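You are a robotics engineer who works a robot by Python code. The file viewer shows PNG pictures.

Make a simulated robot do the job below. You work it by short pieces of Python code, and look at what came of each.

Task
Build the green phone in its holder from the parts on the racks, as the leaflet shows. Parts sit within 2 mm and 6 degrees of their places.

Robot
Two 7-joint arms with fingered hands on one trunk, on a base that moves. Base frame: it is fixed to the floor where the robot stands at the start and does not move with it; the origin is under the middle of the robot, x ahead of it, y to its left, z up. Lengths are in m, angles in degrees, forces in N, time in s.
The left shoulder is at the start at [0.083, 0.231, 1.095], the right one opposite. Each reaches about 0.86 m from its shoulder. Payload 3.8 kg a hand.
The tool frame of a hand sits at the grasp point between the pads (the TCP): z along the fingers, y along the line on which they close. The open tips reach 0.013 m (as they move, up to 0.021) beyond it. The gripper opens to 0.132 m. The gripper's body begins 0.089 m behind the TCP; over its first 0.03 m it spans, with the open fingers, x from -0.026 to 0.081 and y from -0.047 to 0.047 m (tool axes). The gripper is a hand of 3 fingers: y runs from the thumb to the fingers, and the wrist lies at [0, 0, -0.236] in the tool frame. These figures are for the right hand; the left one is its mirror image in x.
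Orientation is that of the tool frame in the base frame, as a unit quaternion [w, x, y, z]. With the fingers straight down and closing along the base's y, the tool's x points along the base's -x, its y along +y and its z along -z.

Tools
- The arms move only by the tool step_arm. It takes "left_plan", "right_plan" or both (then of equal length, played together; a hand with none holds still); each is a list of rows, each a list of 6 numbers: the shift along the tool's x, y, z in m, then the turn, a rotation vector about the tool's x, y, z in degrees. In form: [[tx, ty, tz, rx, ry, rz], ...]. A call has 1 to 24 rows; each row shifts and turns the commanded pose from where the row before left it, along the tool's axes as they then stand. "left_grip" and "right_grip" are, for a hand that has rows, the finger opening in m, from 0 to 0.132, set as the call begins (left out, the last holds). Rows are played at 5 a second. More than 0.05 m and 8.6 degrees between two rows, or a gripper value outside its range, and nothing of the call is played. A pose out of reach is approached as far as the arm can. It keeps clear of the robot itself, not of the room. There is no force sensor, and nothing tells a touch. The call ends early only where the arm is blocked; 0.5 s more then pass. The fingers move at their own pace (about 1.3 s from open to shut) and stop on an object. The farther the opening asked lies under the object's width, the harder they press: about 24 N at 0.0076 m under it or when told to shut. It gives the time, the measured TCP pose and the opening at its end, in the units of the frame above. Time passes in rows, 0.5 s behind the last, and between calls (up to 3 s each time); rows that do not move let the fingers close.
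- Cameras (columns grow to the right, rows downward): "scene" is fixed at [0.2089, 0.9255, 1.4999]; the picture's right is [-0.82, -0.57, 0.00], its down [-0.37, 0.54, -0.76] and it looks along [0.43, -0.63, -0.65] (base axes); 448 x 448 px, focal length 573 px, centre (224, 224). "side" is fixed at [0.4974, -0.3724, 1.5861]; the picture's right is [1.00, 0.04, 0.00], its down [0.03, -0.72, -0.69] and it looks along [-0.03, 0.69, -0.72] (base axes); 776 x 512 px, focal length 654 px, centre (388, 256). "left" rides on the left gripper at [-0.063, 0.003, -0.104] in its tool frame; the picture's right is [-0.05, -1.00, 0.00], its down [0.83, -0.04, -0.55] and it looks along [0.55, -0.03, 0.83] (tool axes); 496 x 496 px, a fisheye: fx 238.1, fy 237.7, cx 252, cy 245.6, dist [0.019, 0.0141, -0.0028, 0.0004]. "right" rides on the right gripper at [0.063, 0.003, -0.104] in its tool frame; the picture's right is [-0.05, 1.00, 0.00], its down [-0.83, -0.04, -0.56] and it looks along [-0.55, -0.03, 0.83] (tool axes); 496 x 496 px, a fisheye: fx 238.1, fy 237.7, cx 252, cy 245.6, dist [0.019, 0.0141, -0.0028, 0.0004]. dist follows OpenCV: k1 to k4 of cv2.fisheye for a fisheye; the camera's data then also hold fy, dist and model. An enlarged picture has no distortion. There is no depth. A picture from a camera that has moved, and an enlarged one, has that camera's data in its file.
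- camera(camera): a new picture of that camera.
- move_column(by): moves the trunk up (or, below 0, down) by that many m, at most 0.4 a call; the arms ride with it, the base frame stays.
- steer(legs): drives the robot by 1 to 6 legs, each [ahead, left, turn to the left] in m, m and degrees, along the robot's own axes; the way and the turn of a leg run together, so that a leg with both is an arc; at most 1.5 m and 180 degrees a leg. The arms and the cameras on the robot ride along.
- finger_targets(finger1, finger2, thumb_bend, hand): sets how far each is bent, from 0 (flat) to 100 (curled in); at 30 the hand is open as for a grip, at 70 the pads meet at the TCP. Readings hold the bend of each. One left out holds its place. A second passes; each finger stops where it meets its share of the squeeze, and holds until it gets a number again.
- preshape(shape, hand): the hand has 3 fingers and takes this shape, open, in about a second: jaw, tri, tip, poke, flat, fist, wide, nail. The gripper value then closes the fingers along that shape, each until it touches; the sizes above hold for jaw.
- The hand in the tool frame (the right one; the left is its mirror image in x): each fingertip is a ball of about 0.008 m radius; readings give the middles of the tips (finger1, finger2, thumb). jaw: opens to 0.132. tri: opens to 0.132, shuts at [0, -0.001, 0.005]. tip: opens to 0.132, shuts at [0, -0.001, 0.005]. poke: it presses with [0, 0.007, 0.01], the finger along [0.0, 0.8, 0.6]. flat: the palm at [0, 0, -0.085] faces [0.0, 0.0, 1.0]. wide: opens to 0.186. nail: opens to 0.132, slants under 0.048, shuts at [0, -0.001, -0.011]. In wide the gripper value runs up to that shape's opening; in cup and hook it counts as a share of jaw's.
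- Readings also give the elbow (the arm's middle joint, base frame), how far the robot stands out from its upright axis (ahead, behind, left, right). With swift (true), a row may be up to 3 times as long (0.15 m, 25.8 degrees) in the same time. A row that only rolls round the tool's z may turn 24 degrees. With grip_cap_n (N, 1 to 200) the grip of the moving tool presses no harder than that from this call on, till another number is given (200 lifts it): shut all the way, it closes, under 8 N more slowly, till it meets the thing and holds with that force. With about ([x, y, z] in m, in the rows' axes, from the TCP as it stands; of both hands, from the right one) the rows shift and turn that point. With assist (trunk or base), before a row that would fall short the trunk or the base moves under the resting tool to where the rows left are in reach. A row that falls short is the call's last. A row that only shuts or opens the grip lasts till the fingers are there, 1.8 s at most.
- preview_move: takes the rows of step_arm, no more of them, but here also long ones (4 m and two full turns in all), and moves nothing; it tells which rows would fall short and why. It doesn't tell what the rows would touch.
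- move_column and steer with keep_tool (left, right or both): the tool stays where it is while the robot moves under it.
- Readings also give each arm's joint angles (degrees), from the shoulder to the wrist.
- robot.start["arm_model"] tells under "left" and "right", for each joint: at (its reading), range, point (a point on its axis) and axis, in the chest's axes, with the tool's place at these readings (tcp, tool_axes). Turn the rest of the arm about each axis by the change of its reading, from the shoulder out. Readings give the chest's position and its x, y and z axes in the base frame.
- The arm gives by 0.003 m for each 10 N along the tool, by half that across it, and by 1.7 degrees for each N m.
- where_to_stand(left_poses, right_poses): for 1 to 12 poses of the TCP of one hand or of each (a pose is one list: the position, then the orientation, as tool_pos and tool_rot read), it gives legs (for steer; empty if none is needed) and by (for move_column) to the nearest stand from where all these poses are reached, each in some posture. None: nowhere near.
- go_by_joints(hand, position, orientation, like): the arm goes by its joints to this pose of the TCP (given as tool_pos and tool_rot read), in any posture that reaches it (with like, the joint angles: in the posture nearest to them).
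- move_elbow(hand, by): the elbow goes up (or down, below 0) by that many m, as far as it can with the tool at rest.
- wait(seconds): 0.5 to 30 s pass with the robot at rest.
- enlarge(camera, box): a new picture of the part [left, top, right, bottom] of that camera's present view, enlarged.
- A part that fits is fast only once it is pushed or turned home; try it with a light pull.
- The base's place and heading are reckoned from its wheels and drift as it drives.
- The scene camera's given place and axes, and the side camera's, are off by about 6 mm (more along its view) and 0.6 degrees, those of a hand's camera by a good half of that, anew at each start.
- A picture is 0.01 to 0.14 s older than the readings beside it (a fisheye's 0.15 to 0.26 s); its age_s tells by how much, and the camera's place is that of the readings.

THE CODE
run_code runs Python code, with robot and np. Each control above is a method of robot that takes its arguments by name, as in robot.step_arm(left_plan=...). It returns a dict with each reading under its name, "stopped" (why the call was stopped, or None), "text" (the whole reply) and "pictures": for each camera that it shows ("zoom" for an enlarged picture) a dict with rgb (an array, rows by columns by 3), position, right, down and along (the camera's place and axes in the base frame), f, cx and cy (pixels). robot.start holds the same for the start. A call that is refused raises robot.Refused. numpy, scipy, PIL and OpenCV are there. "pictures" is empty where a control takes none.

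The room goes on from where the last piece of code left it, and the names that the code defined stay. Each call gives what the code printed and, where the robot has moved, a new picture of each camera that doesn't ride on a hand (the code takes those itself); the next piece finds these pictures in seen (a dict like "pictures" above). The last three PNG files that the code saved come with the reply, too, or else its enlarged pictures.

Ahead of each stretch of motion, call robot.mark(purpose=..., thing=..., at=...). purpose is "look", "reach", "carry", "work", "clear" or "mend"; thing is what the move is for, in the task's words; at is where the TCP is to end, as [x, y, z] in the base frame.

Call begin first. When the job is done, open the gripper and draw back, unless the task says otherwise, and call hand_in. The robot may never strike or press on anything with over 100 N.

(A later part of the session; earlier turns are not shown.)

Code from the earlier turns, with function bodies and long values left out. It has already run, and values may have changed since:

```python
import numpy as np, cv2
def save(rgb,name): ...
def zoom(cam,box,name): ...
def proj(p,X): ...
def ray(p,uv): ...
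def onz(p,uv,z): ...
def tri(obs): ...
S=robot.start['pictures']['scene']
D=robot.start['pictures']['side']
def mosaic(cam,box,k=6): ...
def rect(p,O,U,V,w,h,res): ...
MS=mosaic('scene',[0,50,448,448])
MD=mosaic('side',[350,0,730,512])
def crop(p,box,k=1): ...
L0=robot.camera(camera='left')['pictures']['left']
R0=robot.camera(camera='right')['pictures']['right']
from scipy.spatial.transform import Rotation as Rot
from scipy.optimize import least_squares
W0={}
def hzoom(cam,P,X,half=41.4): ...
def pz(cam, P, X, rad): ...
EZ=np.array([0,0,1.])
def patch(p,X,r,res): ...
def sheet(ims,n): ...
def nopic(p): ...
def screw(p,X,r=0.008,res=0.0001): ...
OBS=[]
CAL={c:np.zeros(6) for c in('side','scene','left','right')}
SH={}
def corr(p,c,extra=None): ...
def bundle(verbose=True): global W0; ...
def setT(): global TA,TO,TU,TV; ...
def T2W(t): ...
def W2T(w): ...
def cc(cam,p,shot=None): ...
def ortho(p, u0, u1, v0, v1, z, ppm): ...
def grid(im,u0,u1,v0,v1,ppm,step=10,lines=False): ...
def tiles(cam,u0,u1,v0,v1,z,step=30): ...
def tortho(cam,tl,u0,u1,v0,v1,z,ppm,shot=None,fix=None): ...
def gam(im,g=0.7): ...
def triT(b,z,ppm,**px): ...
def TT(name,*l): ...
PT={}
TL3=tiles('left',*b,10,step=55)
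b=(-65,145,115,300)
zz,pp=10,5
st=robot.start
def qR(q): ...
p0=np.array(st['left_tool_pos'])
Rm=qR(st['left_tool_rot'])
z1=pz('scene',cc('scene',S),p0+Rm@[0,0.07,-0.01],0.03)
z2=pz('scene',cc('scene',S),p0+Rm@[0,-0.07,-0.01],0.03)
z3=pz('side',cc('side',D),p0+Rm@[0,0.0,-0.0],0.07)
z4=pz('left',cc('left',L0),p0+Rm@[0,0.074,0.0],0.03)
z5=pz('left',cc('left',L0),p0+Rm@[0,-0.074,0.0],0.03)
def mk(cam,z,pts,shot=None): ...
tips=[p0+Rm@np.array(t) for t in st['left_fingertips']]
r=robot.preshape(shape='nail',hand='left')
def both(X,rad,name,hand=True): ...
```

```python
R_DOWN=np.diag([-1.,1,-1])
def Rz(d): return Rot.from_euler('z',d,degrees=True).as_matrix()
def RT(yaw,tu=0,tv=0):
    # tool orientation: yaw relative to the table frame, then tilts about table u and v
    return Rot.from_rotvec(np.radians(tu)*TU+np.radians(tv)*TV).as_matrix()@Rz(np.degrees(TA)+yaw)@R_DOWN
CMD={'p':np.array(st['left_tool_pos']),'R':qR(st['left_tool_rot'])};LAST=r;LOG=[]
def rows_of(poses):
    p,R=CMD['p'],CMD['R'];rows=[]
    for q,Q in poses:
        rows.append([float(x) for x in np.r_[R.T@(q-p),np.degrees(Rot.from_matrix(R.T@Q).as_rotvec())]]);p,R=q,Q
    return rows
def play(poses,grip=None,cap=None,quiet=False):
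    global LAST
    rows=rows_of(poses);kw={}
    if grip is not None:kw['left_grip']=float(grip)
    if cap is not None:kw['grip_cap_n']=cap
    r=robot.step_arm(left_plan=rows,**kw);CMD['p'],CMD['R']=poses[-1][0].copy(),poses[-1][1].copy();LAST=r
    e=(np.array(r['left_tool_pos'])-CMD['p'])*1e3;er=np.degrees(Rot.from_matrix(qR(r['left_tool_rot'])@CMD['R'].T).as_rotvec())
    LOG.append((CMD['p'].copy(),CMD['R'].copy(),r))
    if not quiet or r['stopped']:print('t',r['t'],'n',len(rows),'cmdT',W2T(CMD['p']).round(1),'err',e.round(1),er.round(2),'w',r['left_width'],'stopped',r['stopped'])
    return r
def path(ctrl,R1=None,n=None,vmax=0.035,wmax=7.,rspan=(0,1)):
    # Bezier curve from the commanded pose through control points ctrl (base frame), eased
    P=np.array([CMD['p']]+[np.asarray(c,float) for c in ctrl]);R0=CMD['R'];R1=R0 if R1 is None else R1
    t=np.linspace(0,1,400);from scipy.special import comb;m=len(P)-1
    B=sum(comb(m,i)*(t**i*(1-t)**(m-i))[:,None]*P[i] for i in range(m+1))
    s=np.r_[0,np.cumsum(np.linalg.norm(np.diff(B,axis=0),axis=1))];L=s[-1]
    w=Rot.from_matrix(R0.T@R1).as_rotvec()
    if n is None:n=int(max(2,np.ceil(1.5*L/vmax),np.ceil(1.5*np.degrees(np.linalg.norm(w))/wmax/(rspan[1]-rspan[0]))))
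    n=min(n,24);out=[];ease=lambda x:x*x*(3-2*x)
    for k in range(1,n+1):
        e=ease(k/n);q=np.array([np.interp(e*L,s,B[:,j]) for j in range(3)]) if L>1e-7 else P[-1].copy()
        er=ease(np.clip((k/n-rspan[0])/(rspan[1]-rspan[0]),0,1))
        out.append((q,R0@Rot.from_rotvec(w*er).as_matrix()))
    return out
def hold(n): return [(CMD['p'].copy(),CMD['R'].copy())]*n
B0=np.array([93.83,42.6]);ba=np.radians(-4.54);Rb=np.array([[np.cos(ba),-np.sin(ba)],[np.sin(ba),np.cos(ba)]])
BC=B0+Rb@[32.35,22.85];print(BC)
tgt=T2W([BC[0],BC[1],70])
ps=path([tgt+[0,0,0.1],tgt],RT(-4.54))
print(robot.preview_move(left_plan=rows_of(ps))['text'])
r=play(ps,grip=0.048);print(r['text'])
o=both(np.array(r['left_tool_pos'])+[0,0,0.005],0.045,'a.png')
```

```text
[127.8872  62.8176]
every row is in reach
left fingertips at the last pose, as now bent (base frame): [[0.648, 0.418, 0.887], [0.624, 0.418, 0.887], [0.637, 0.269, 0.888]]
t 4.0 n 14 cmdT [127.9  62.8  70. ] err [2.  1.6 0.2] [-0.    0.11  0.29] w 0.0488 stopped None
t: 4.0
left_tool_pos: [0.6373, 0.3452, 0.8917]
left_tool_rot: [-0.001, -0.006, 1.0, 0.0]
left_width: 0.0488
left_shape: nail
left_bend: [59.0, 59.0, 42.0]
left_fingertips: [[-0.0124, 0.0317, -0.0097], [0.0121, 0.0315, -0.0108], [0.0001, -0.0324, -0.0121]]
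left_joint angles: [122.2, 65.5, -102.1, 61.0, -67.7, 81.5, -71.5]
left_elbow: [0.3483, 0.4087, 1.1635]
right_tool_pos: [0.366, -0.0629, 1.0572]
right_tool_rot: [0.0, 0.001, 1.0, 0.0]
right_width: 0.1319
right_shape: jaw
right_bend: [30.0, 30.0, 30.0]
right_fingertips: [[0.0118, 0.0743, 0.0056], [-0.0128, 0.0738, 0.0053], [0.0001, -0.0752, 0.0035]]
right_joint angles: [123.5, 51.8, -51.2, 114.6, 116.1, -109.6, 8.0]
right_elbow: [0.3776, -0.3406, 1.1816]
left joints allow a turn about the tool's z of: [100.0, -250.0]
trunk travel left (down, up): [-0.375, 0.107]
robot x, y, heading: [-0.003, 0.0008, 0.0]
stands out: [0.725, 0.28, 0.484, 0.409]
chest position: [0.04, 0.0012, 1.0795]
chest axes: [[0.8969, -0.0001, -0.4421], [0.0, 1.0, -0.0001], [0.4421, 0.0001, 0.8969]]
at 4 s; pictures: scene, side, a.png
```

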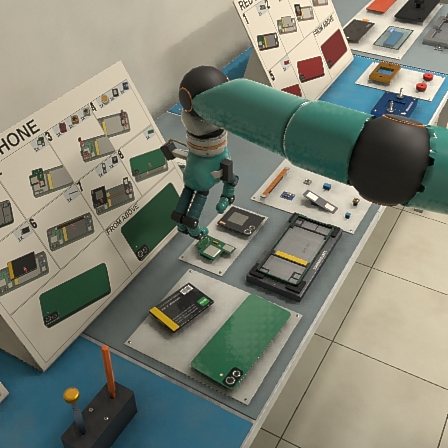

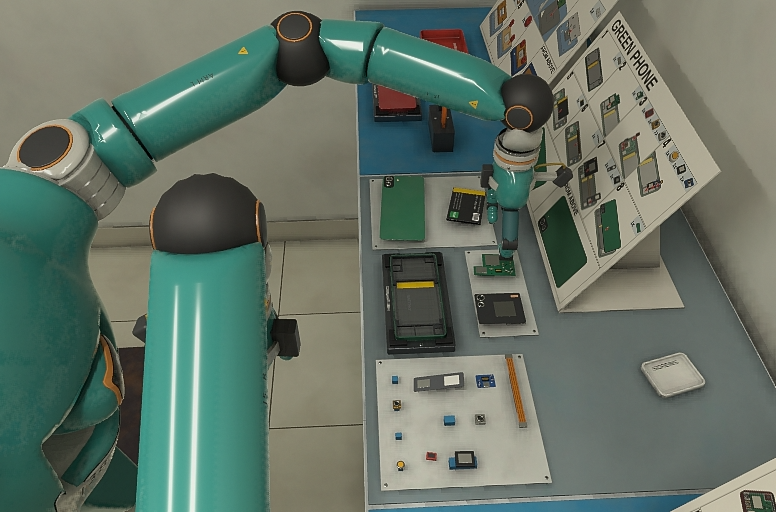

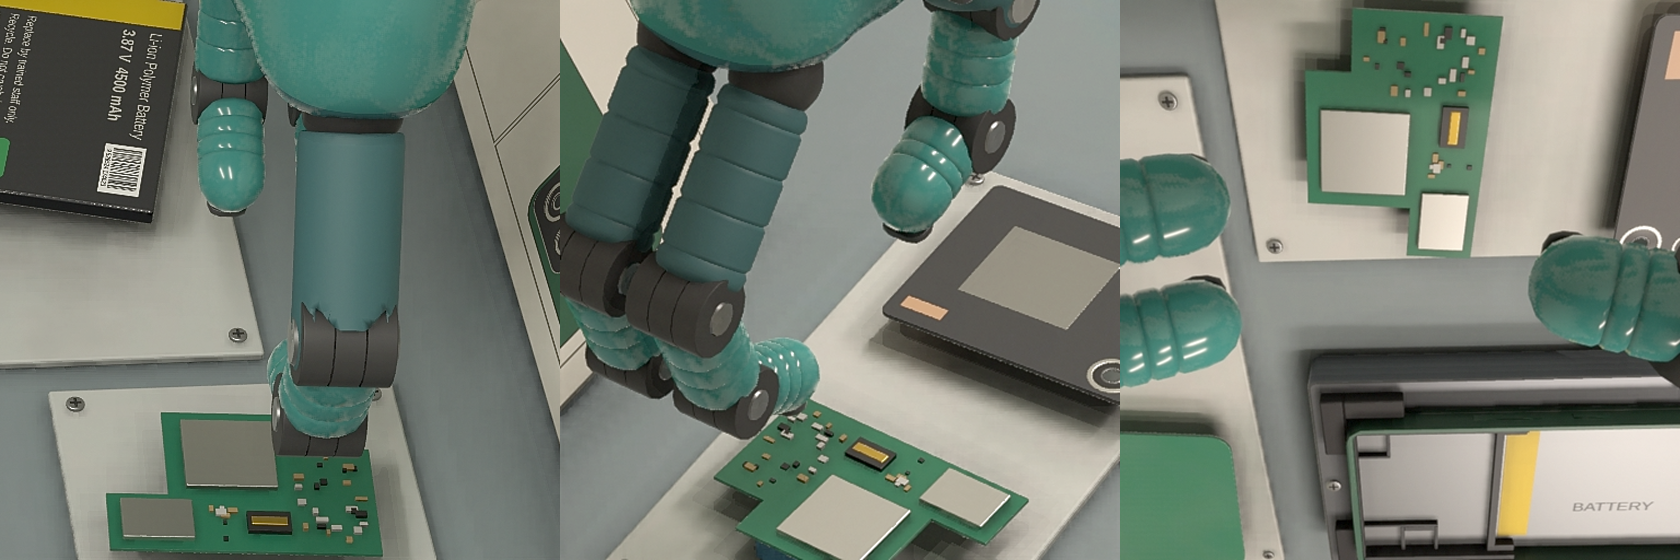

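```python
SHOT=0;SHP={}
def screws_now(P,fix,r=0.006,keys=None,maxang=62):
    out=[];ims=[];Pc=fix(P)
    for k in (keys or W0):
        X=W0[k];d=X-Pc['position'];dist=np.linalg.norm(d);d=d/dist
        if d@Pc['along']<np.cos(np.radians(maxang)) or -d[2]<0.42 or dist>0.5:continue
        u,v=proj(Pc,X)[0]
        if not(15<u<481 and 15<v<481):continue
        z=pz('left',Pc,X,0.012);zc=fix(z);uv,im=screw(zc,X,r=r)
        out.append((k,nopic(z),uv));cv2.putText(im,k,(2,14),0,.5,(255,255,0));ims.append(im)
    return out,ims
L1=robot.camera(camera='left')['pictures']['left']
cand,ims=screws_now(L1,lambda p:cc('left',p),r=0.008)
save(sheet(ims,7),'a.png');print([c[0] for c in cand])
p1=np.array(LAST['left_tool_pos']);R1=qR(LAST['left_tool_rot'])
print(R1.T@(L1['position']-p1),R1.T@L1['along'],R1.T@L1['right'])
tp=[p1+R1@np.array(t) for t in LAST['left_fingertips']]
oF=both((tp[0]+tp[1])/2,0.022,'b.png');oT=both(tp[2],0.016,'c.png')
```

```text
['B+-', 'B++', 'B--', 'B-+', 'M+-', 'M++', 'M-+', 'S+-', 'S++', 'H+', 'H-', 'M--']
[-0.0631  0.0042 -0.1031] [ 0.5566 -0.0262  0.8304] [-0.0488 -0.9989  0.0012]
at 4 s; pictures: a.png, b.png, c.png
```

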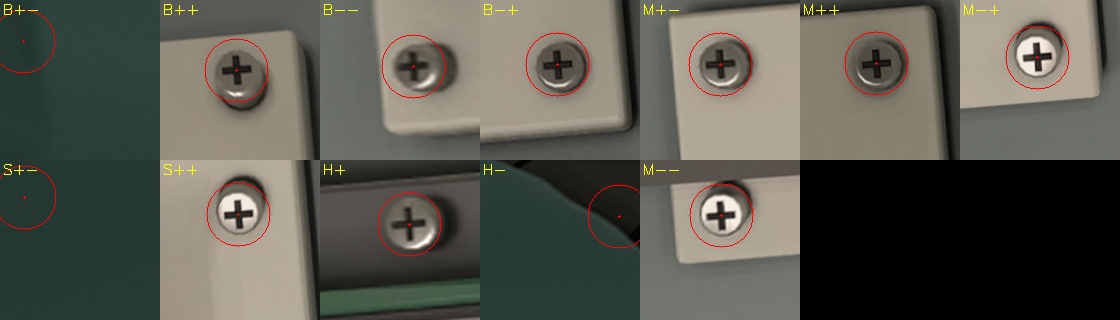

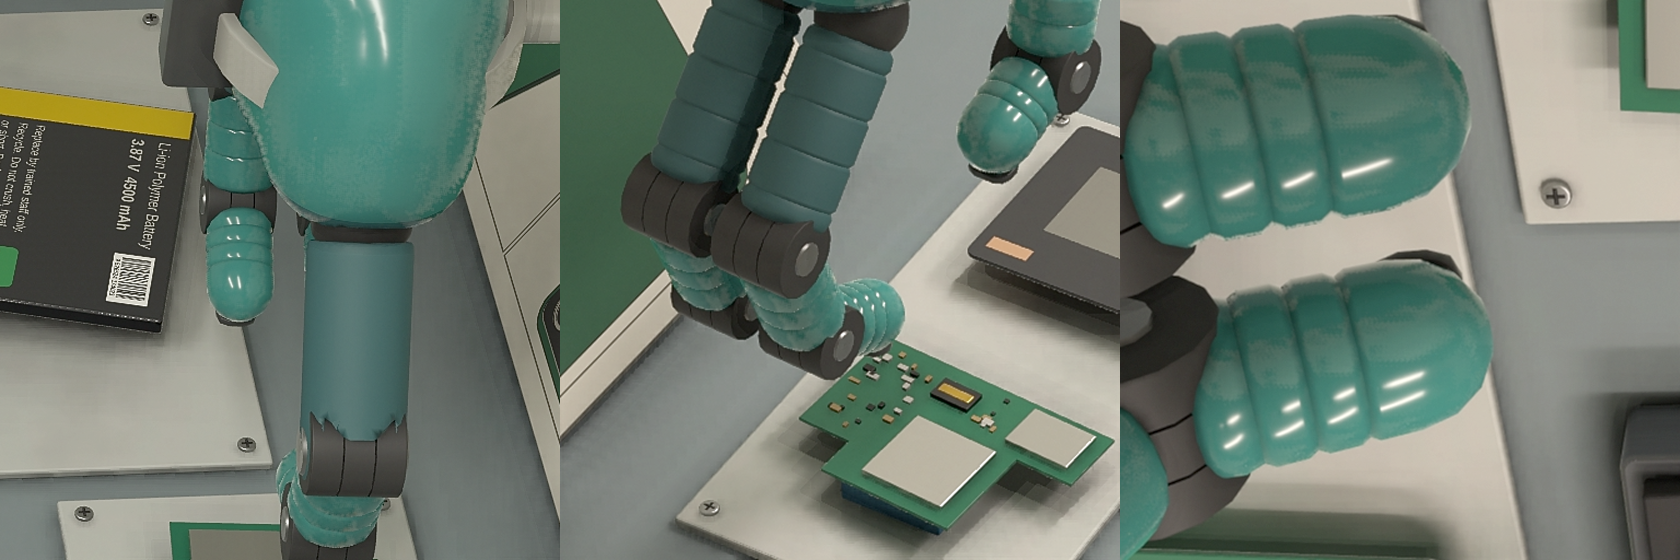

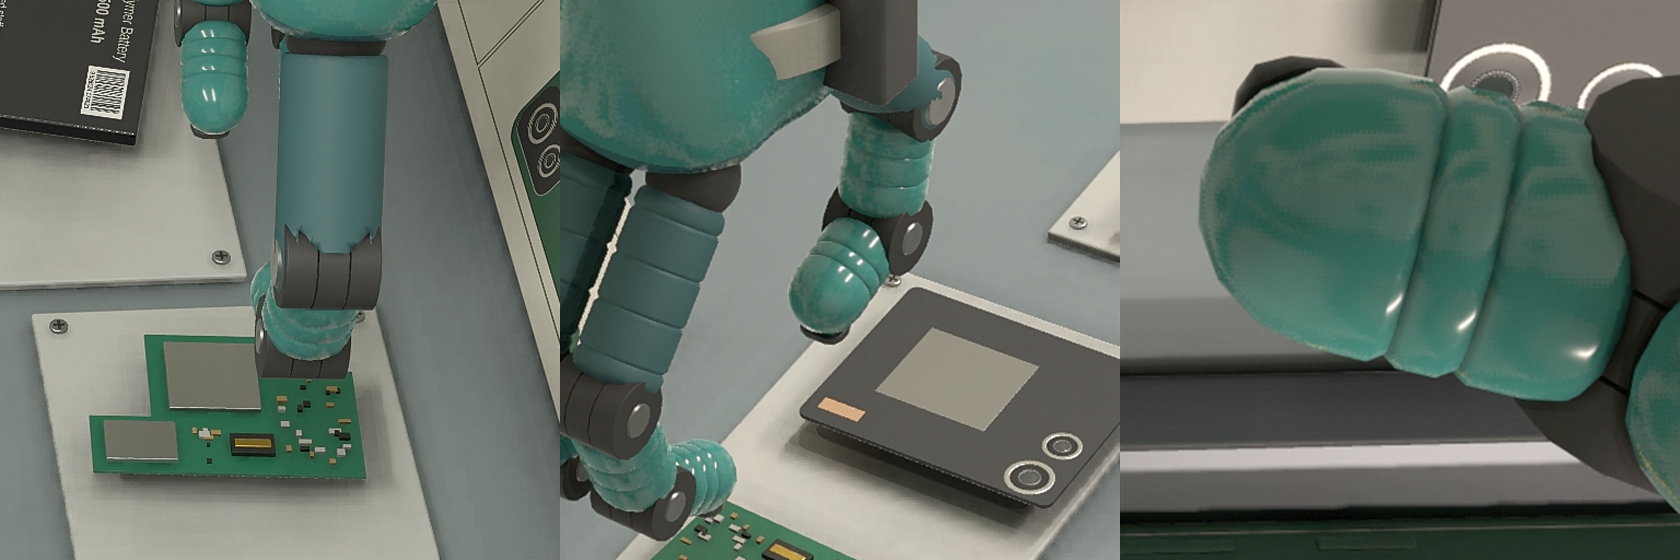

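```python
for k,p,uv in cand:
    if k not in('B+-','S+-','H-'):OBS.append(('left',1,k,p,uv))
bundle();setT();print(TO,np.degrees(TA))
def cropw(cam,z,X,rad,size=560,shot=None,fix=None):
    # virtual camera looking straight at X, picture up = world up
    q=fix(z) if fix else cc(cam,z,shot);d=np.asarray(X)-q['position'];d/=np.linalg.norm(d)
    a=np.cross(d,EZ);a/=np.linalg.norm(a);bb=np.cross(d,a)
    V=dict(position=q['position'],right=a,down=bb,along=d,f=size/2/rad*np.linalg.norm(np.asarray(X)-q['position']),cx=size/2,cy=size/2)
    V['rgb']=rect(q,np.asarray(X)-rad*a-rad*bb,a,bb,2*rad,2*rad,2*rad/size);return V
V=[cropw('side',oF['side'],tp[1],0.016),cropw('scene',oT['scene'],tp[2],0.016),cropw('scene',oF['scene'],tp[1],0.016),cropw('side',oT['side'],tp[2],0.016),cropw('left',oF['left'],tp[0],0.016,shot=1),cropw('left',oF['left'],tp[1],0.016,shot=1),cropw('left',oT['left'],tp[2],0.016,shot=1)]
ims=[]
for v in V:
    im=gam(v['rgb'],.6).copy();cv2.circle(im,(280,280),140,(255,0,0),1);cv2.circle(im,(280,280),2,(255,0,0),-1);ims.append(im)
save(sheet(ims[:4],2),'a.png');save(sheet(ims[4:],3),'b.png')
```

```text
side [ 0.9 -1.4 -2.7] [ 0.2  -0.29 -0.03] sd [2.1 1.9 2.7]
scene [ 3.9  1.6 -7.1] [ 0.32 -0.52 -0.01] sd [2.3 2.1 2.7]
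left [ 0.8 -0.4  4. ] [-0.05 -0.17  0.03] sd [1.7 1.7 2.1]
right [0.7 1.5 0.3] [-0.09 -0.01  0.1 ] sd [1.7 1.9 2.2]
('left', 0) [-0.6 -0.   0.4] [ 0.04 -0.05 -0.02]
('left', 1) [ 0.7  0.  -0.3] [-0.05  0.02  0.02]
('right', 0) [0.1 0.1 0. ] [-0.02 -0.    0.02]
H+ [0.5051 0.3589 0.8328] sd [0.0017 0.0016 0.0022] S-- [ 0.4788 -0.022   0.8215] cost 6.861690996274872
[0.5129 0.2705 0.8215] 5.017265107777884
at 4 s; pictures: a.png, b.png
```

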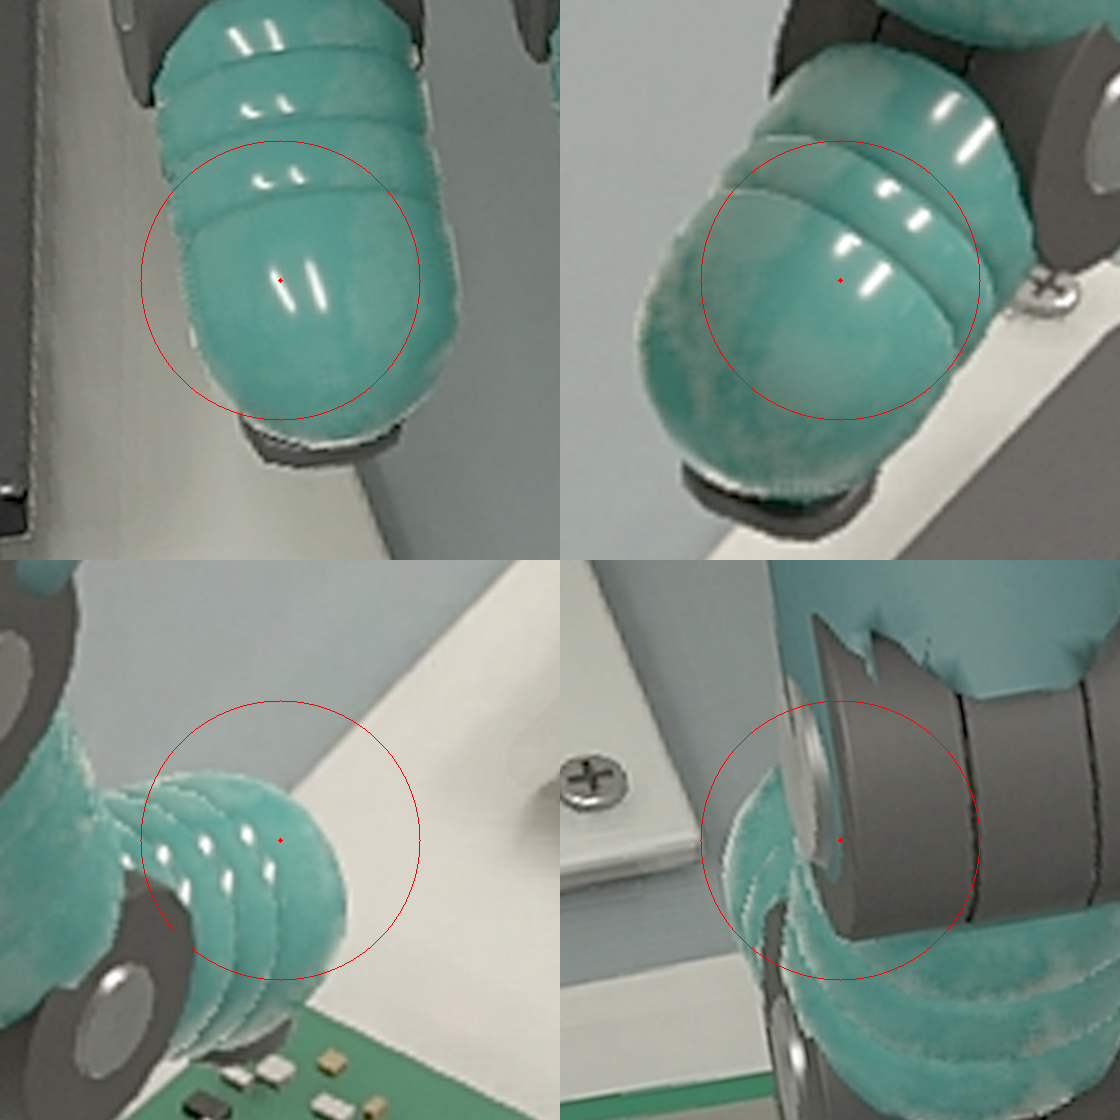

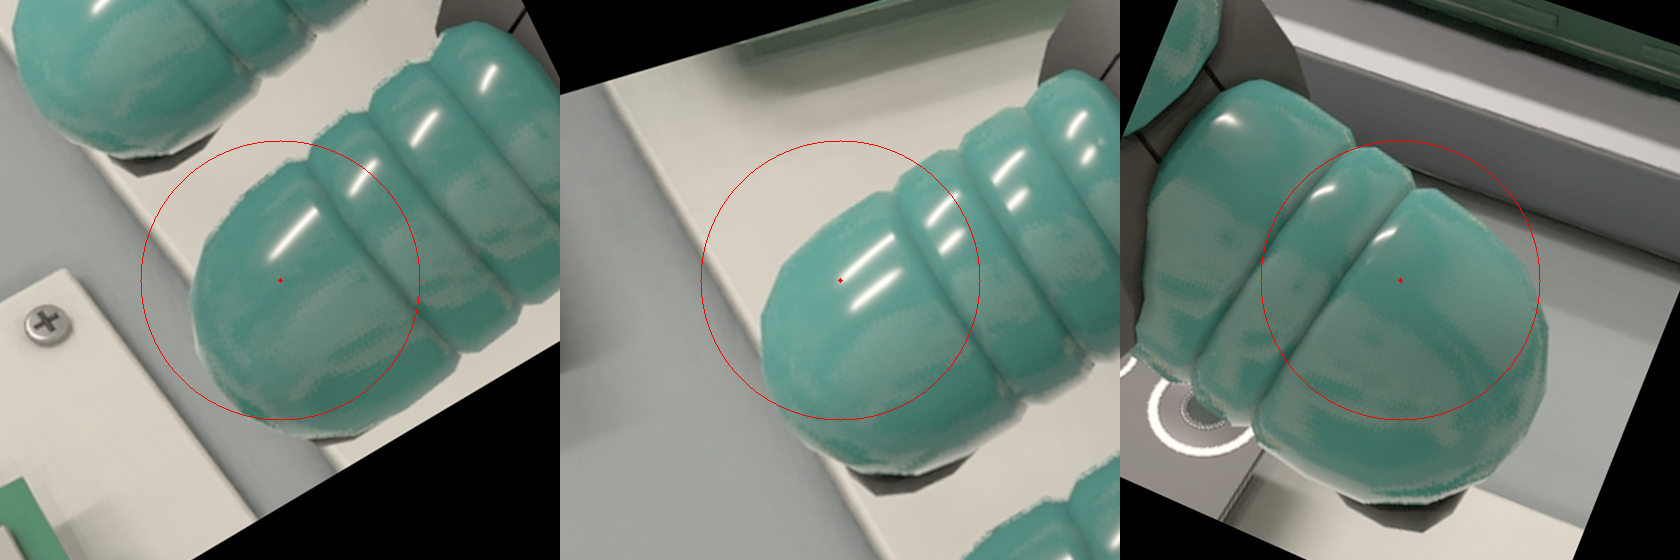

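```python
def tool(X): return (R1.T@(np.asarray(X)-p1)*1e3).round(1)
X2,e=tri([(V[0],(324,310)),(V[2],(210,350)),(V[5],(340,337))]);print('f2',tool(X2),e,LAST['left_fingertips'][1])
X3,e=tri([(V[1],(222,356)),(V[6],(284,359))]);print('thumb',tool(X3),e,LAST['left_fingertips'][2],proj(V[3],X3))
# nail front edge middle
N3,e=tri([(V[1],(175,517)),(V[6],(325,520))]);print('thumb nail',tool(N3),e)
N2,e=tri([(V[0],(322,460)),(V[5],(305,488))]);print('f2 nail',tool(N2),e)
# first pose, open hand
V0=[cropw('scene',z1,tips[1],0.016),cropw('scene',z1,tips[0],0.016),cropw('side',z3,tips[2],0.016),cropw('scene',z2,tips[2],0.016),cropw('left',z4,tips[0],0.016,shot=0),cropw('left',z5,tips[2],0.016,shot=0)]
ims=[]
for v in V0:
    im=gam(v['rgb'],.6).copy();cv2.circle(im,(280,280),140,(255,0,0),1);cv2.circle(im,(280,280),2,(255,0,0),-1);ims.append(im)
save(sheet(ims,3),'a.png')
```

```text
f2 [ 9.5 34.3 -6.3] [array([-8. , -8.7]), array([ 4.6, -2.6]), array([ 0.6, 12.8])] [0.0121, 0.0315, -0.0108]
thumb [ -2.1 -30.5  -7.4] [array([ 8.5, -7.7]), array([5.5, 9.9])] [0.0001, -0.0324, -0.0121] [[309.9322 311.429 ]]
thumb nail [ -3.8 -27.1   3.7] [array([-2.1,  1.6]), array([-1.2, -2.3])]
f2 nail [ 9.1 32.2  4.9] [array([6.7, 7.5]), array([ 3.5, -8.8])]
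at 4 s; pictures: a.png
```

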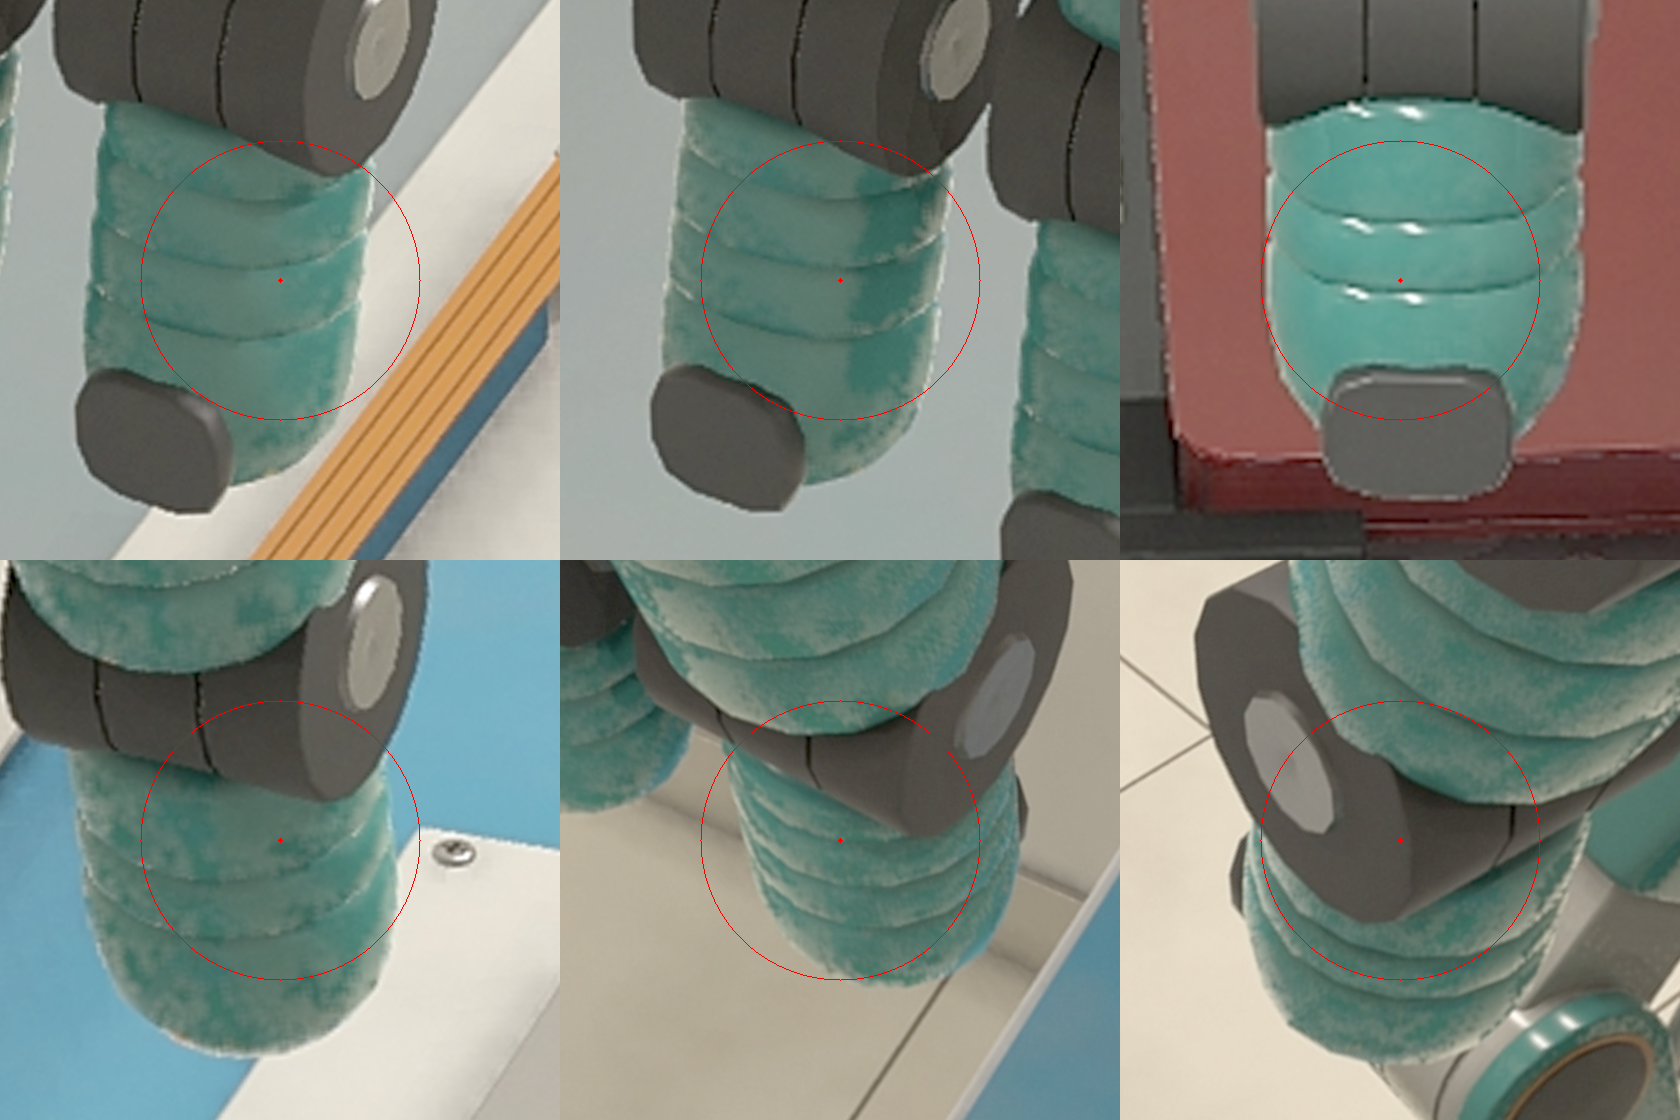

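```python
PRI={}
def uncorr_obs(cam,shot,name,v,uv,raw):
    # turn a pixel in a virtual view into a pixel of the raw picture
    X=v['position']+ray(v,uv)*0.2;OBS.append((cam,shot,name,nopic(raw),proj(cc(cam,raw,shot),X)[0]))
ft=np.array([[-.0122,.0316,-.0105],[.0122,.0316,-.0105],[0,-.0324,-.0118]])
for cam,name,v,uv,raw in(('side','tipA',V[0],(324,310),oF['side']),('scene','tipA',V[2],(210,350),oF['scene']),('left','tipA',V[5],(340,337),oF['left']),('scene','tipB',V[1],(222,356),oT['scene']),('left','tipB',V[6],(284,359),oT['left']),('side','tipB',V[3],(306,311),oT['side'])):
    uncorr_obs(cam,1 if cam=='left' else 0,name,v,uv,raw)
PRI['tipA']=p1+R1@ft[1];PRI['tipB']=p1+R1@ft[2]
for cam,name,v,uv,raw in(('scene','tipC',V0[1],(238,350),z1),('left','tipC',V0[4],(328,298),z4),('side','tipD',V0[2],(304,322),z3),('scene','tipD',V0[3],(238,350),z2),('left','tipD',V0[5],(275,350),z5)):
    uncorr_obs(cam,0,name,v,uv,raw)
PRI['tipC']=p0+Rm@[-.012,.074,.005];PRI['tipD']=p0+Rm@[0,-.075,.004]
for k in PRI:W0[k]=PRI[k].copy()
def bundle(verbose=True):
    cams=list(CAL);pts=sorted({o[2] for o in OBS});shots=sorted({(o[0],o[1]) for o in OBS if o[0] in('left','right')})
    def unpack(x):
        C={c:x[6*i:6*i+6] for i,c in enumerate(cams)};n=6*len(cams)
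        Sx={s:x[n+6*i:n+6*i+6] for i,s in enumerate(shots)};n+=6*len(shots)
        P={k:x[n+3*i:n+3*i+3] for i,k in enumerate(pts)};return C,Sx,P
    def res(x,show=False):
        C,Sx,P=unpack(x);r=[]
        for cam,s,k,p,uv in OBS:
            q=corr(p,C[cam],Sx.get((cam,s)));X=P[k]
            d=ray(q,uv);w=X-q['position'];e=w-d*(w@d);r+=list(e/(0.0006 if k in PRI else 0.00012))
            if show and np.linalg.norm(e)>0.00025:print(cam,s,k,np.round(e*1e3,2))
        for c in cams:
            s=1 if c in('side','scene') else .55
            r+=list(C[c][:3]/(np.array([.005,.005,.009])*s))+list(C[c][3:]/np.radians(.4*s))
        for s in shots: r+=list(Sx[s][:3]/.0006)+list(Sx[s][3:]/np.radians(.1))
        for k in PRI:
            r+=list((P[k]-PRI[k])/.0007)
            if show:print(k,((P[k]-PRI[k])*1e3).round(1))
        rk=[k for k in pts if k[0] in'BMS' and len(k)==3];zm=np.mean([P[k][2] for k in rk])
        r+=[(P[k][2]-zm)/0.00005 for k in rk]+[(P['H+'][2]-P['H-'][2])/0.00005]
        return np.array(r)
    x0=np.r_[np.concatenate([CAL[c] for c in cams]),np.concatenate([SH.get(s,np.zeros(6)) for s in shots]),np.concatenate([W0[k] for k in pts])]
    o=least_squares(res,x0,loss='soft_l1',f_scale=2.5,x_scale=1e-3);C,Sx,P=unpack(o.x)
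    CAL.update(C);SH.update(Sx);W0.update(P)
    if verbose:
        res(o.x,True)
        for c in cams:print(c,np.round(C[c][:3]*1e3,1),np.round(np.degrees(C[c][3:]),2))
        for s in shots:print(s,np.round(Sx[s][:3]*1e3,1),np.round(np.degrees(Sx[s][3:]),2))
        print('cost',o.cost)
bundle();setT();print(TO,np.degrees(TA))
SCR=[k for k in W0 if k not in PRI]
for k in SCR:print(k,W2T(W0[k]).round(2),end=' ')
```

```text
side 0 tipA [-0.51  0.42  0.36]
scene 0 tipA [-0.23 -0.33  0.13]
left 1 tipA [ 0.39 -0.24 -0.38]
scene 0 tipB [-0.18 -0.5   0.37]
left 1 tipB [ 0.08  0.58 -0.27]
left 0 tipC [ 0.02 -0.27 -0.19]
scene 0 tipD [-0.26 -0.2   0.13]
left 0 tipD [ 0.02  0.22 -0.17]
tipA [ 0.5  0.2 -0.1]
tipB [-0.1 -0.2 -0.3]
tipC [-0.3  0.3  0.1]
tipD [ 0.2 -0.1  0. ]
side [-0.6 -2.8 -4. ] [ 0.19 -0.3  -0.03]
scene [ 7.1 -2.  -6.2] [ 0.32 -0.53 -0.01]
left [3.  3.1 2.5] [-0.05 -0.16  0.03]
right [-0.   2.2 -2.6] [-0.13 -0.04  0.08]
('left', 0) [-0.4 -0.3  0.6] [ 0.06 -0.05 -0.02]
('left', 1) [ 0.6  0.5 -0.5] [-0.07  0.02  0.02]
('right', 0) [-0.   0.1 -0. ] [-0.03 -0.01  0.02]
cost 12.650551053338921
[0.5112 0.2684 0.8258] 5.028557312454227
B+- [-57.33 290.44   0.  ] B++ [137.66 290.45  -0.  ] B-- [-57.29 121.62   0.  ] B-+ [137.68 121.63  -0.  ] M+- [93.46 99.5   0.  ] M++ [167.83  99.52   0.  ] M-+ [167.81 -64.31  -0.  ] S+- [ -59.31 -108.55    0.  ] S++ [ 137.67 -108.5    -0.  ] S-- [ -59.31 -287.43    0.  ] S-+ [ 137.65 -287.4    -0.  ] H+ [-0.01 88.44 11.28] H- [  0.01 -88.44  11.28] M-- [ 93.46 -64.3   -0.  ]
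at 4 s; pictures: none, as the robot has not moved
```

```python
KS=0.9967
for k in PT:PT[k]=PT[k]*KS
BC=BC*KS
CP={c:W2T(cc(c,p,0)['position']) for c,p in(('left',L0),('side',MD),('scene',MS),('right',R0))}
mA=np.array([0.5558,-0.028,0.8308]);mA/=np.linalg.norm(mA);mR=np.array([-0.0504,-0.9987,0.0002]);mR-=mA*(mR@mA);mR/=np.linalg.norm(mR)
MOUNT=np.stack([mR,np.cross(mA,mR),mA],1);MP=np.array([-0.063,0.0034,-0.104])
H={}
def locate(show=None,verbose=True):
    P=robot.camera(camera='left')['pictures']['left']
    ex0=H.get('ex',np.zeros(6))*0.5
    cand,ims=screws_now(P,lambda p:corr(p,CAL['left'],ex0),r=0.0055,keys=SCR)
    def errs(x,idx):
        o=[]
        for i in idx:
            k,p,uv=cand[i];q=corr(p,CAL['left'],x);d=ray(q,uv);w=W0[k]-q['position'];o.append((w-d*(w@d))/(0.00004+0.0002*np.linalg.norm(w)))
        return np.array(o).reshape(-1,3)
    def fit(idx,x0): return least_squares(lambda x:np.r_[errs(x,idx).ravel(),x[:3]/.001,x[3:]/np.radians(.15)],x0,x_scale=1e-3).x
    best=None;al=list(range(len(cand)));import itertools
    prs=list(itertools.combinations(al,2));np.random.seed(0);np.random.shuffle(prs)
    for pr in prs[:25]:
        x=fit(pr,np.zeros(6));e=np.linalg.norm(errs(x,al),axis=1);idx=[i for i in al if e[i]<6]
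        if len(idx)>=2:
            x=fit(idx,x);e=np.linalg.norm(errs(x,al),axis=1);idx=[i for i in al if e[i]<4]
            sc=len(idx)-0.03*(np.sum((x[:3]/.001)**2)+np.sum((x[3:]/np.radians(.15))**2))
            if best is None or sc>best[0]:best=(sc,idx,x)
            if len(idx)>=6:break
    idx=best[1];x=fit(idx,best[2]);e=np.linalg.norm(errs(x,idx),axis=1)
    fix=lambda p,x=x:corr(p,CAL['left'],x)
    q=fix(P);A=np.stack([q['right'],q['down'],q['along']],1)
    An=A@Rot.from_rotvec(CAL['left'][3:]).as_matrix().T;Cn=q['position']-An@CAL['left'][:3]
    Rt=An@MOUNT.T;pt=Cn-Rt@MP
    H.update(P=P,ex=x,fix=fix,p=pt,R=Rt,Pc=q,n=len(idx));CP['left']=W2T(q['position'])
    B=np.stack([TU,TV,EZ]);dr=B@np.degrees(Rot.from_matrix(Rt@CMD['R'].T).as_rotvec())
    H['dp']=W2T(pt)-W2T(CMD['p']);H['dr']=dr
    if verbose:print('loc',[cand[i][0] for i in idx],'rms',e.mean().round(1),'ex',(x[:3]*1e3).round(1),np.degrees(x[3:]).round(2),'TCP',W2T(pt).round(2),'-cmd',H['dp'].round(2),dr.round(2))
    if show:save(sheet(ims,8),show)
    return H
def hview(b,z,ppm,step=30):
    u0,u1,v0,v1=b;out=[]
    nu=max(1,int(np.ceil((u1-u0)/step)));nv=max(1,int(np.ceil((v1-v0)/step)))
    for i in range(nu):
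        for j in range(nv):
            t=np.array([u0+(i+.5)*(u1-u0)/nu,v0+(j+.5)*(v1-v0)/nv,z]);out.append((t,pz('left',H['Pc'],T2W(t),step*0.8e-3)))
    return gam(tortho('left',out,*b,z,ppm,fix=H['fix']),.75)
def fview(cam,b,z,ppm):
    u0,u1,v0,v1=b;P=cc(cam,robot.camera(camera=cam)['pictures'][cam]);out=[];step=70
    nu=max(1,int(np.ceil((u1-u0)/step)));nv=max(1,int(np.ceil((v1-v0)/step)))
    for i in range(nu):
        for j in range(nv):
            t=np.array([u0+(i+.5)*(u1-u0)/nu,v0+(j+.5)*(v1-v0)/nv,z]);out.append((t,pz(cam,P,T2W(t),0.03)))
    return gam(tortho(cam,out,*b,z,ppm),.55 if cam=='side' else .7)
def draw(im,b,ppm,polys,col=(255,0,0),closed=True):
    for P in polys:
        P=np.asarray(P,float);xy=np.stack([(b[3]-P[:,1])*ppm-.5,(b[1]-P[:,0])*ppm-.5],1)
        cv2.polylines(im,[np.round(xy*16).astype(np.int32)],closed,col,1,cv2.LINE_AA,4)
    return im
def views(b,z,ppm,name,polys=(),cams=('left','side','scene'),step=5,cols=3):
    ims=[]
    for c in cams:
        im=hview(b,z,ppm) if c=='left' else fview(c,b,z,ppm)
        ims.append(draw(grid(im,*b,ppm,step),b,ppm,polys))
    save(sheet(ims,min(cols,len(ims))),name);return ims
def place2(P,c,a):
    a=np.radians(a);return np.asarray(P,float)@np.array([[np.cos(a),np.sin(a)],[-np.sin(a),np.cos(a)]])+np.asarray(c)[:2]
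BOARD=(np.array([[0,0],[64.7,0],[64.7,34.6],[50.24,34.6],[50.24,45.7],[15.04,45.7],[15.04,18.2],[0,18.2]])-[32.35,22.85])*KS
locate()
ims=views((88,168,30,95),8.57,12,'a.png',[place2(BOARD,BC,-4.54)],cams=('left','side'))
```

```text
loc ['B++', 'B--', 'B-+', 'M+-', 'M++', 'M-+', 'S+-', 'S++', 'H+', 'M--'] rms 0.2 ex [ 0.6  0.5 -0.5] [-0.06  0.02  0.02] TCP [132.26  65.89  65.9 ] -cmd [2.07 1.89 0.16] [0.05 0.22 0.19]
at 4 s; pictures: a.png
```

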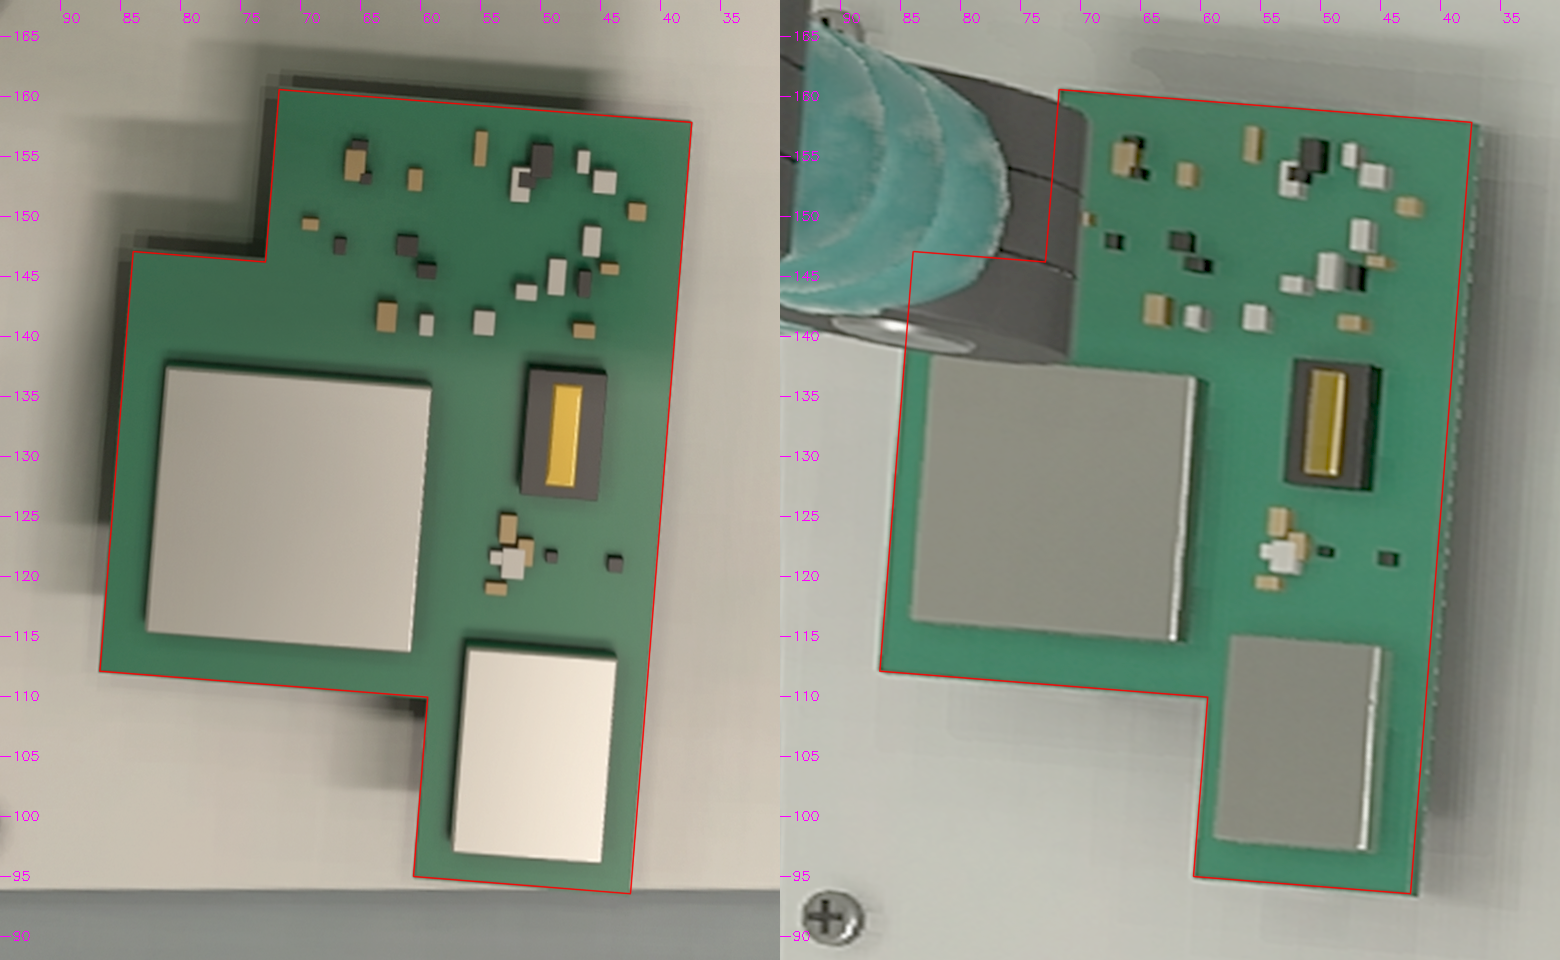

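```python
def aim(t,R):
    # commanded pose that should bring the true TCP to table point t (mm) with orientation R
    B=np.stack([TU,TV,EZ]);dR=Rot.from_rotvec(B.T@np.radians(H['dr'])).as_matrix()
    return T2W(np.asarray(t,float)-H['dp']),dR.T@R
def goto(t,R,via=(),grip=None,cap=None,n=None,vmax=0.035,tail=0,rspan=(0,1)):
    p,Rc=aim(t,R);ps=path([T2W(np.asarray(v,float)-H['dp']) for v in via]+[p],Rc,n=n,vmax=vmax,rspan=rspan)
    return play(ps+[ps[-1]]*tail,grip=grip,cap=cap)
def wc(X,rad,name,cams=('side','scene','left'),marks=(),size=560):
    out={};ims=[]
    for cam in cams:
        if cam=='left':z=pz(cam,H['Pc'],X,rad*1.25);v=cropw(cam,z,X,rad,size,fix=H['fix'])
        else:z=pz(cam,cc(cam,robot.camera(camera=cam)['pictures'][cam]),X,rad);v=cropw(cam,z,X,rad,size)
        out[cam]=v;im=gam(v['rgb'],.65).copy()
        for m in marks:
            u,w=proj(v,m)[0];cv2.circle(im,(int(u),int(w)),2,(255,0,0),-1)
        ims.append(im)
    if name:save(np.hstack(ims),name)
    out['im']=np.hstack(ims);return out
def tw(t): return H['p']+H['R']@(np.asarray(t,float)*1e-3)
def wt(X): return (H['R'].T@(np.asarray(X)-H['p'])*1e3).round(1)
goto([127.7,62.6,5.9],RT(-4.54),via=[[127.7,62.6,40]],n=8)
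locate()
oa=wc(tw([12,30,-3]),0.02,'a.png',marks=[tw([12,30,0]),tw([-12,30,0])]);ob=wc(tw([0,-30,-3]),0.02,'b.png',marks=[tw([0,-29.5,0])])
```

```text
t 5.9 n 8 cmdT [125.6  60.7   5.7] err [-1.   0.3  1.5] [0.03 0.34 0.39] w 0.0488 stopped None
loc ['M+-', 'M++', 'M-+', 'H+', 'M--'] rms 1.1 ex [-1.   0.6  0.6] [-0.03 -0.13  0.03] TCP [125.97  62.28   5.93] -cmd [0.35 1.57 0.19] [0.03 0.32 0.3 ]
at 6 s; pictures: scene, side, a.png, b.png
```

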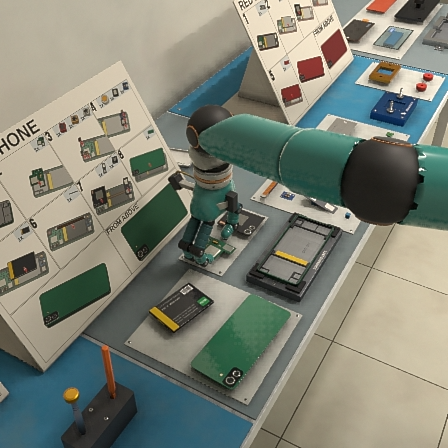

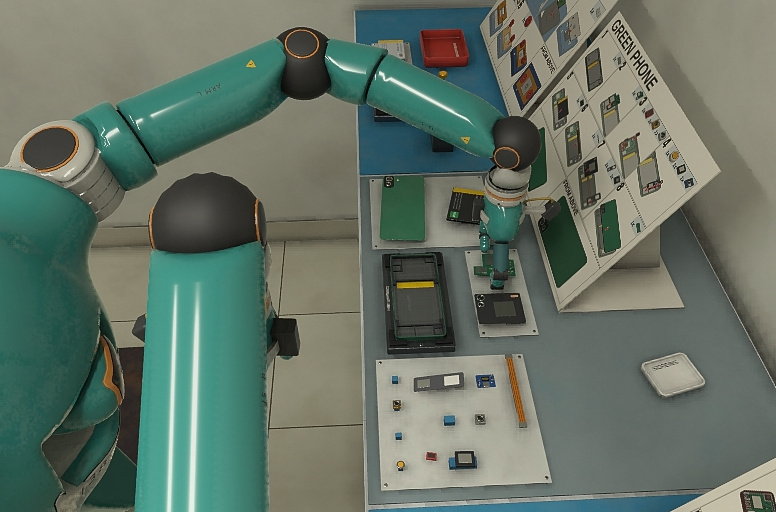

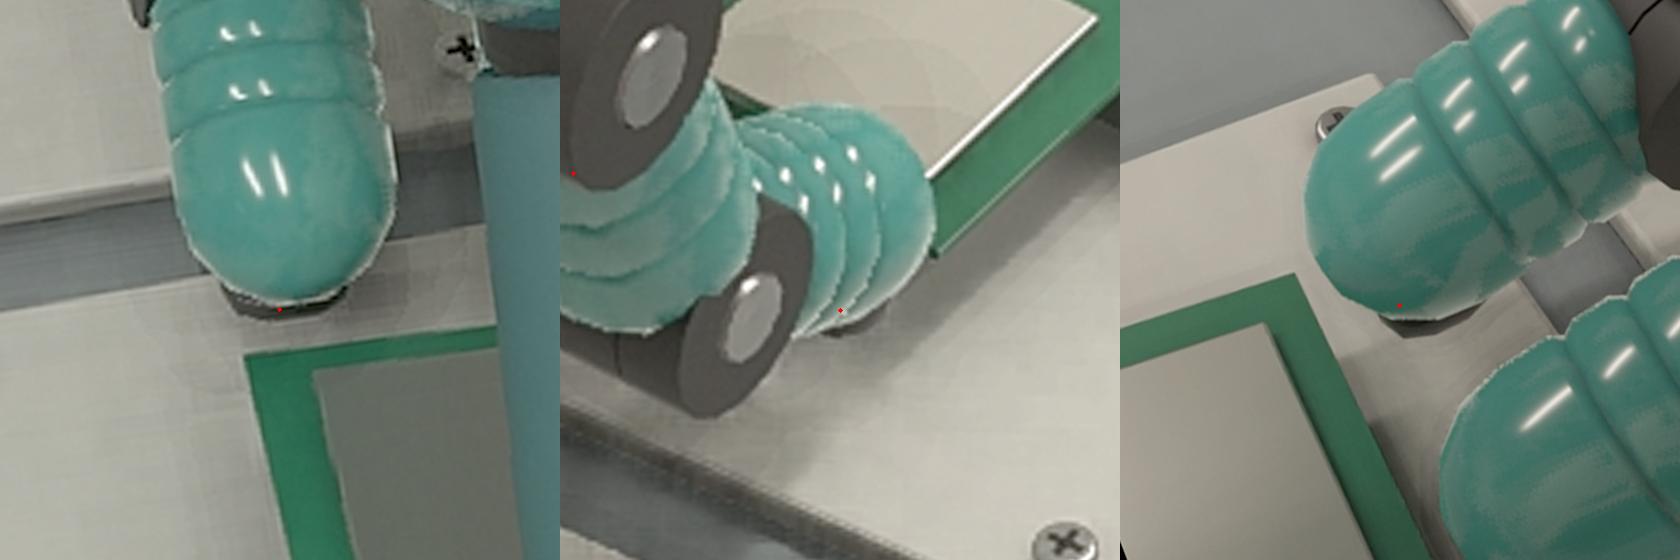

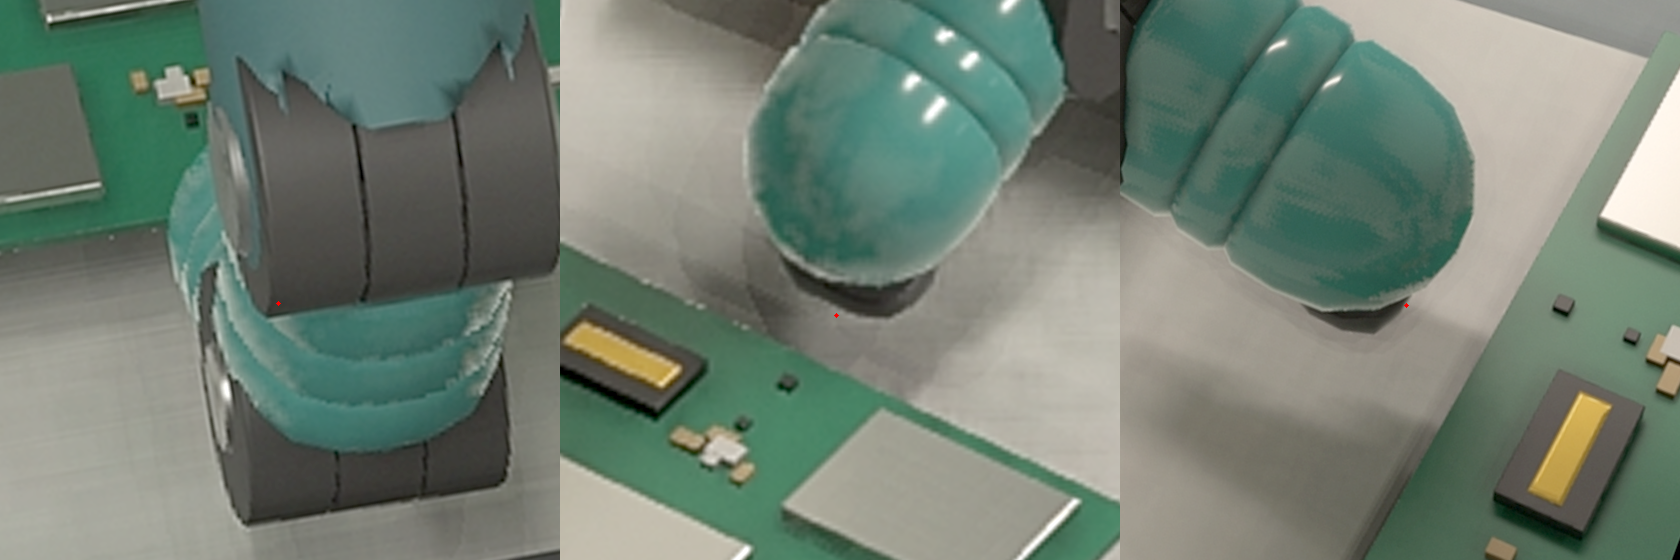

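```python
N3,e=tri([(ob['scene'],(290,308)),(ob['left'],(272,320))]);print('thumb nail',wt(N3),e)
N2,e=tri([(oa['side'],(287,317)),(oa['left'],(275,333))]);print('f2 nail',wt(N2),e)
r=play(hold(1),grip=0.0,cap=5);print(r['left_width'],r['left_bend'],r['left_fingertips'])
locate()
oa=wc(tw([12,23,-3]),0.02,None);ob=wc(tw([0,-23,-3]),0.02,None);save(np.vstack([oa['im'],ob['im']]),'a.png')
ims=views((88,168,30,95),8.57,8,'b.png',[place2(BOARD,BC,-4.54)])
```

```text
thumb nail [ -0.4 -30.9   1.2] [array([-8.2,  6.4]), array([-5.2, -8.7])]
f2 nail [11.1 29.5  1.1] [array([5.8, 6.9]), array([ 3.4, -8.1])]
t 7.0 n 1 cmdT [125.6  60.7   5.7] err [-1.   0.1  1.9] [0.03 0.23 0.39] w 0.0379 stopped None
0.0379 [63.0, 63.0, 44.0] [[-0.0122, 0.0256, -0.0106], [0.0118, 0.0257, -0.0113], [0.0, -0.0288, -0.0114]]
loc ['M++', 'M-+', 'H+', 'M--'] rms 0.9 ex [-0.7 -0.   1.9] [ 0.03 -0.22 -0.01] TCP [125.9   62.1    4.96] -cmd [ 0.27  1.38 -0.78] [0.13 0.22 0.27]
at 7 s; pictures: scene, side, a.png, b.png
```

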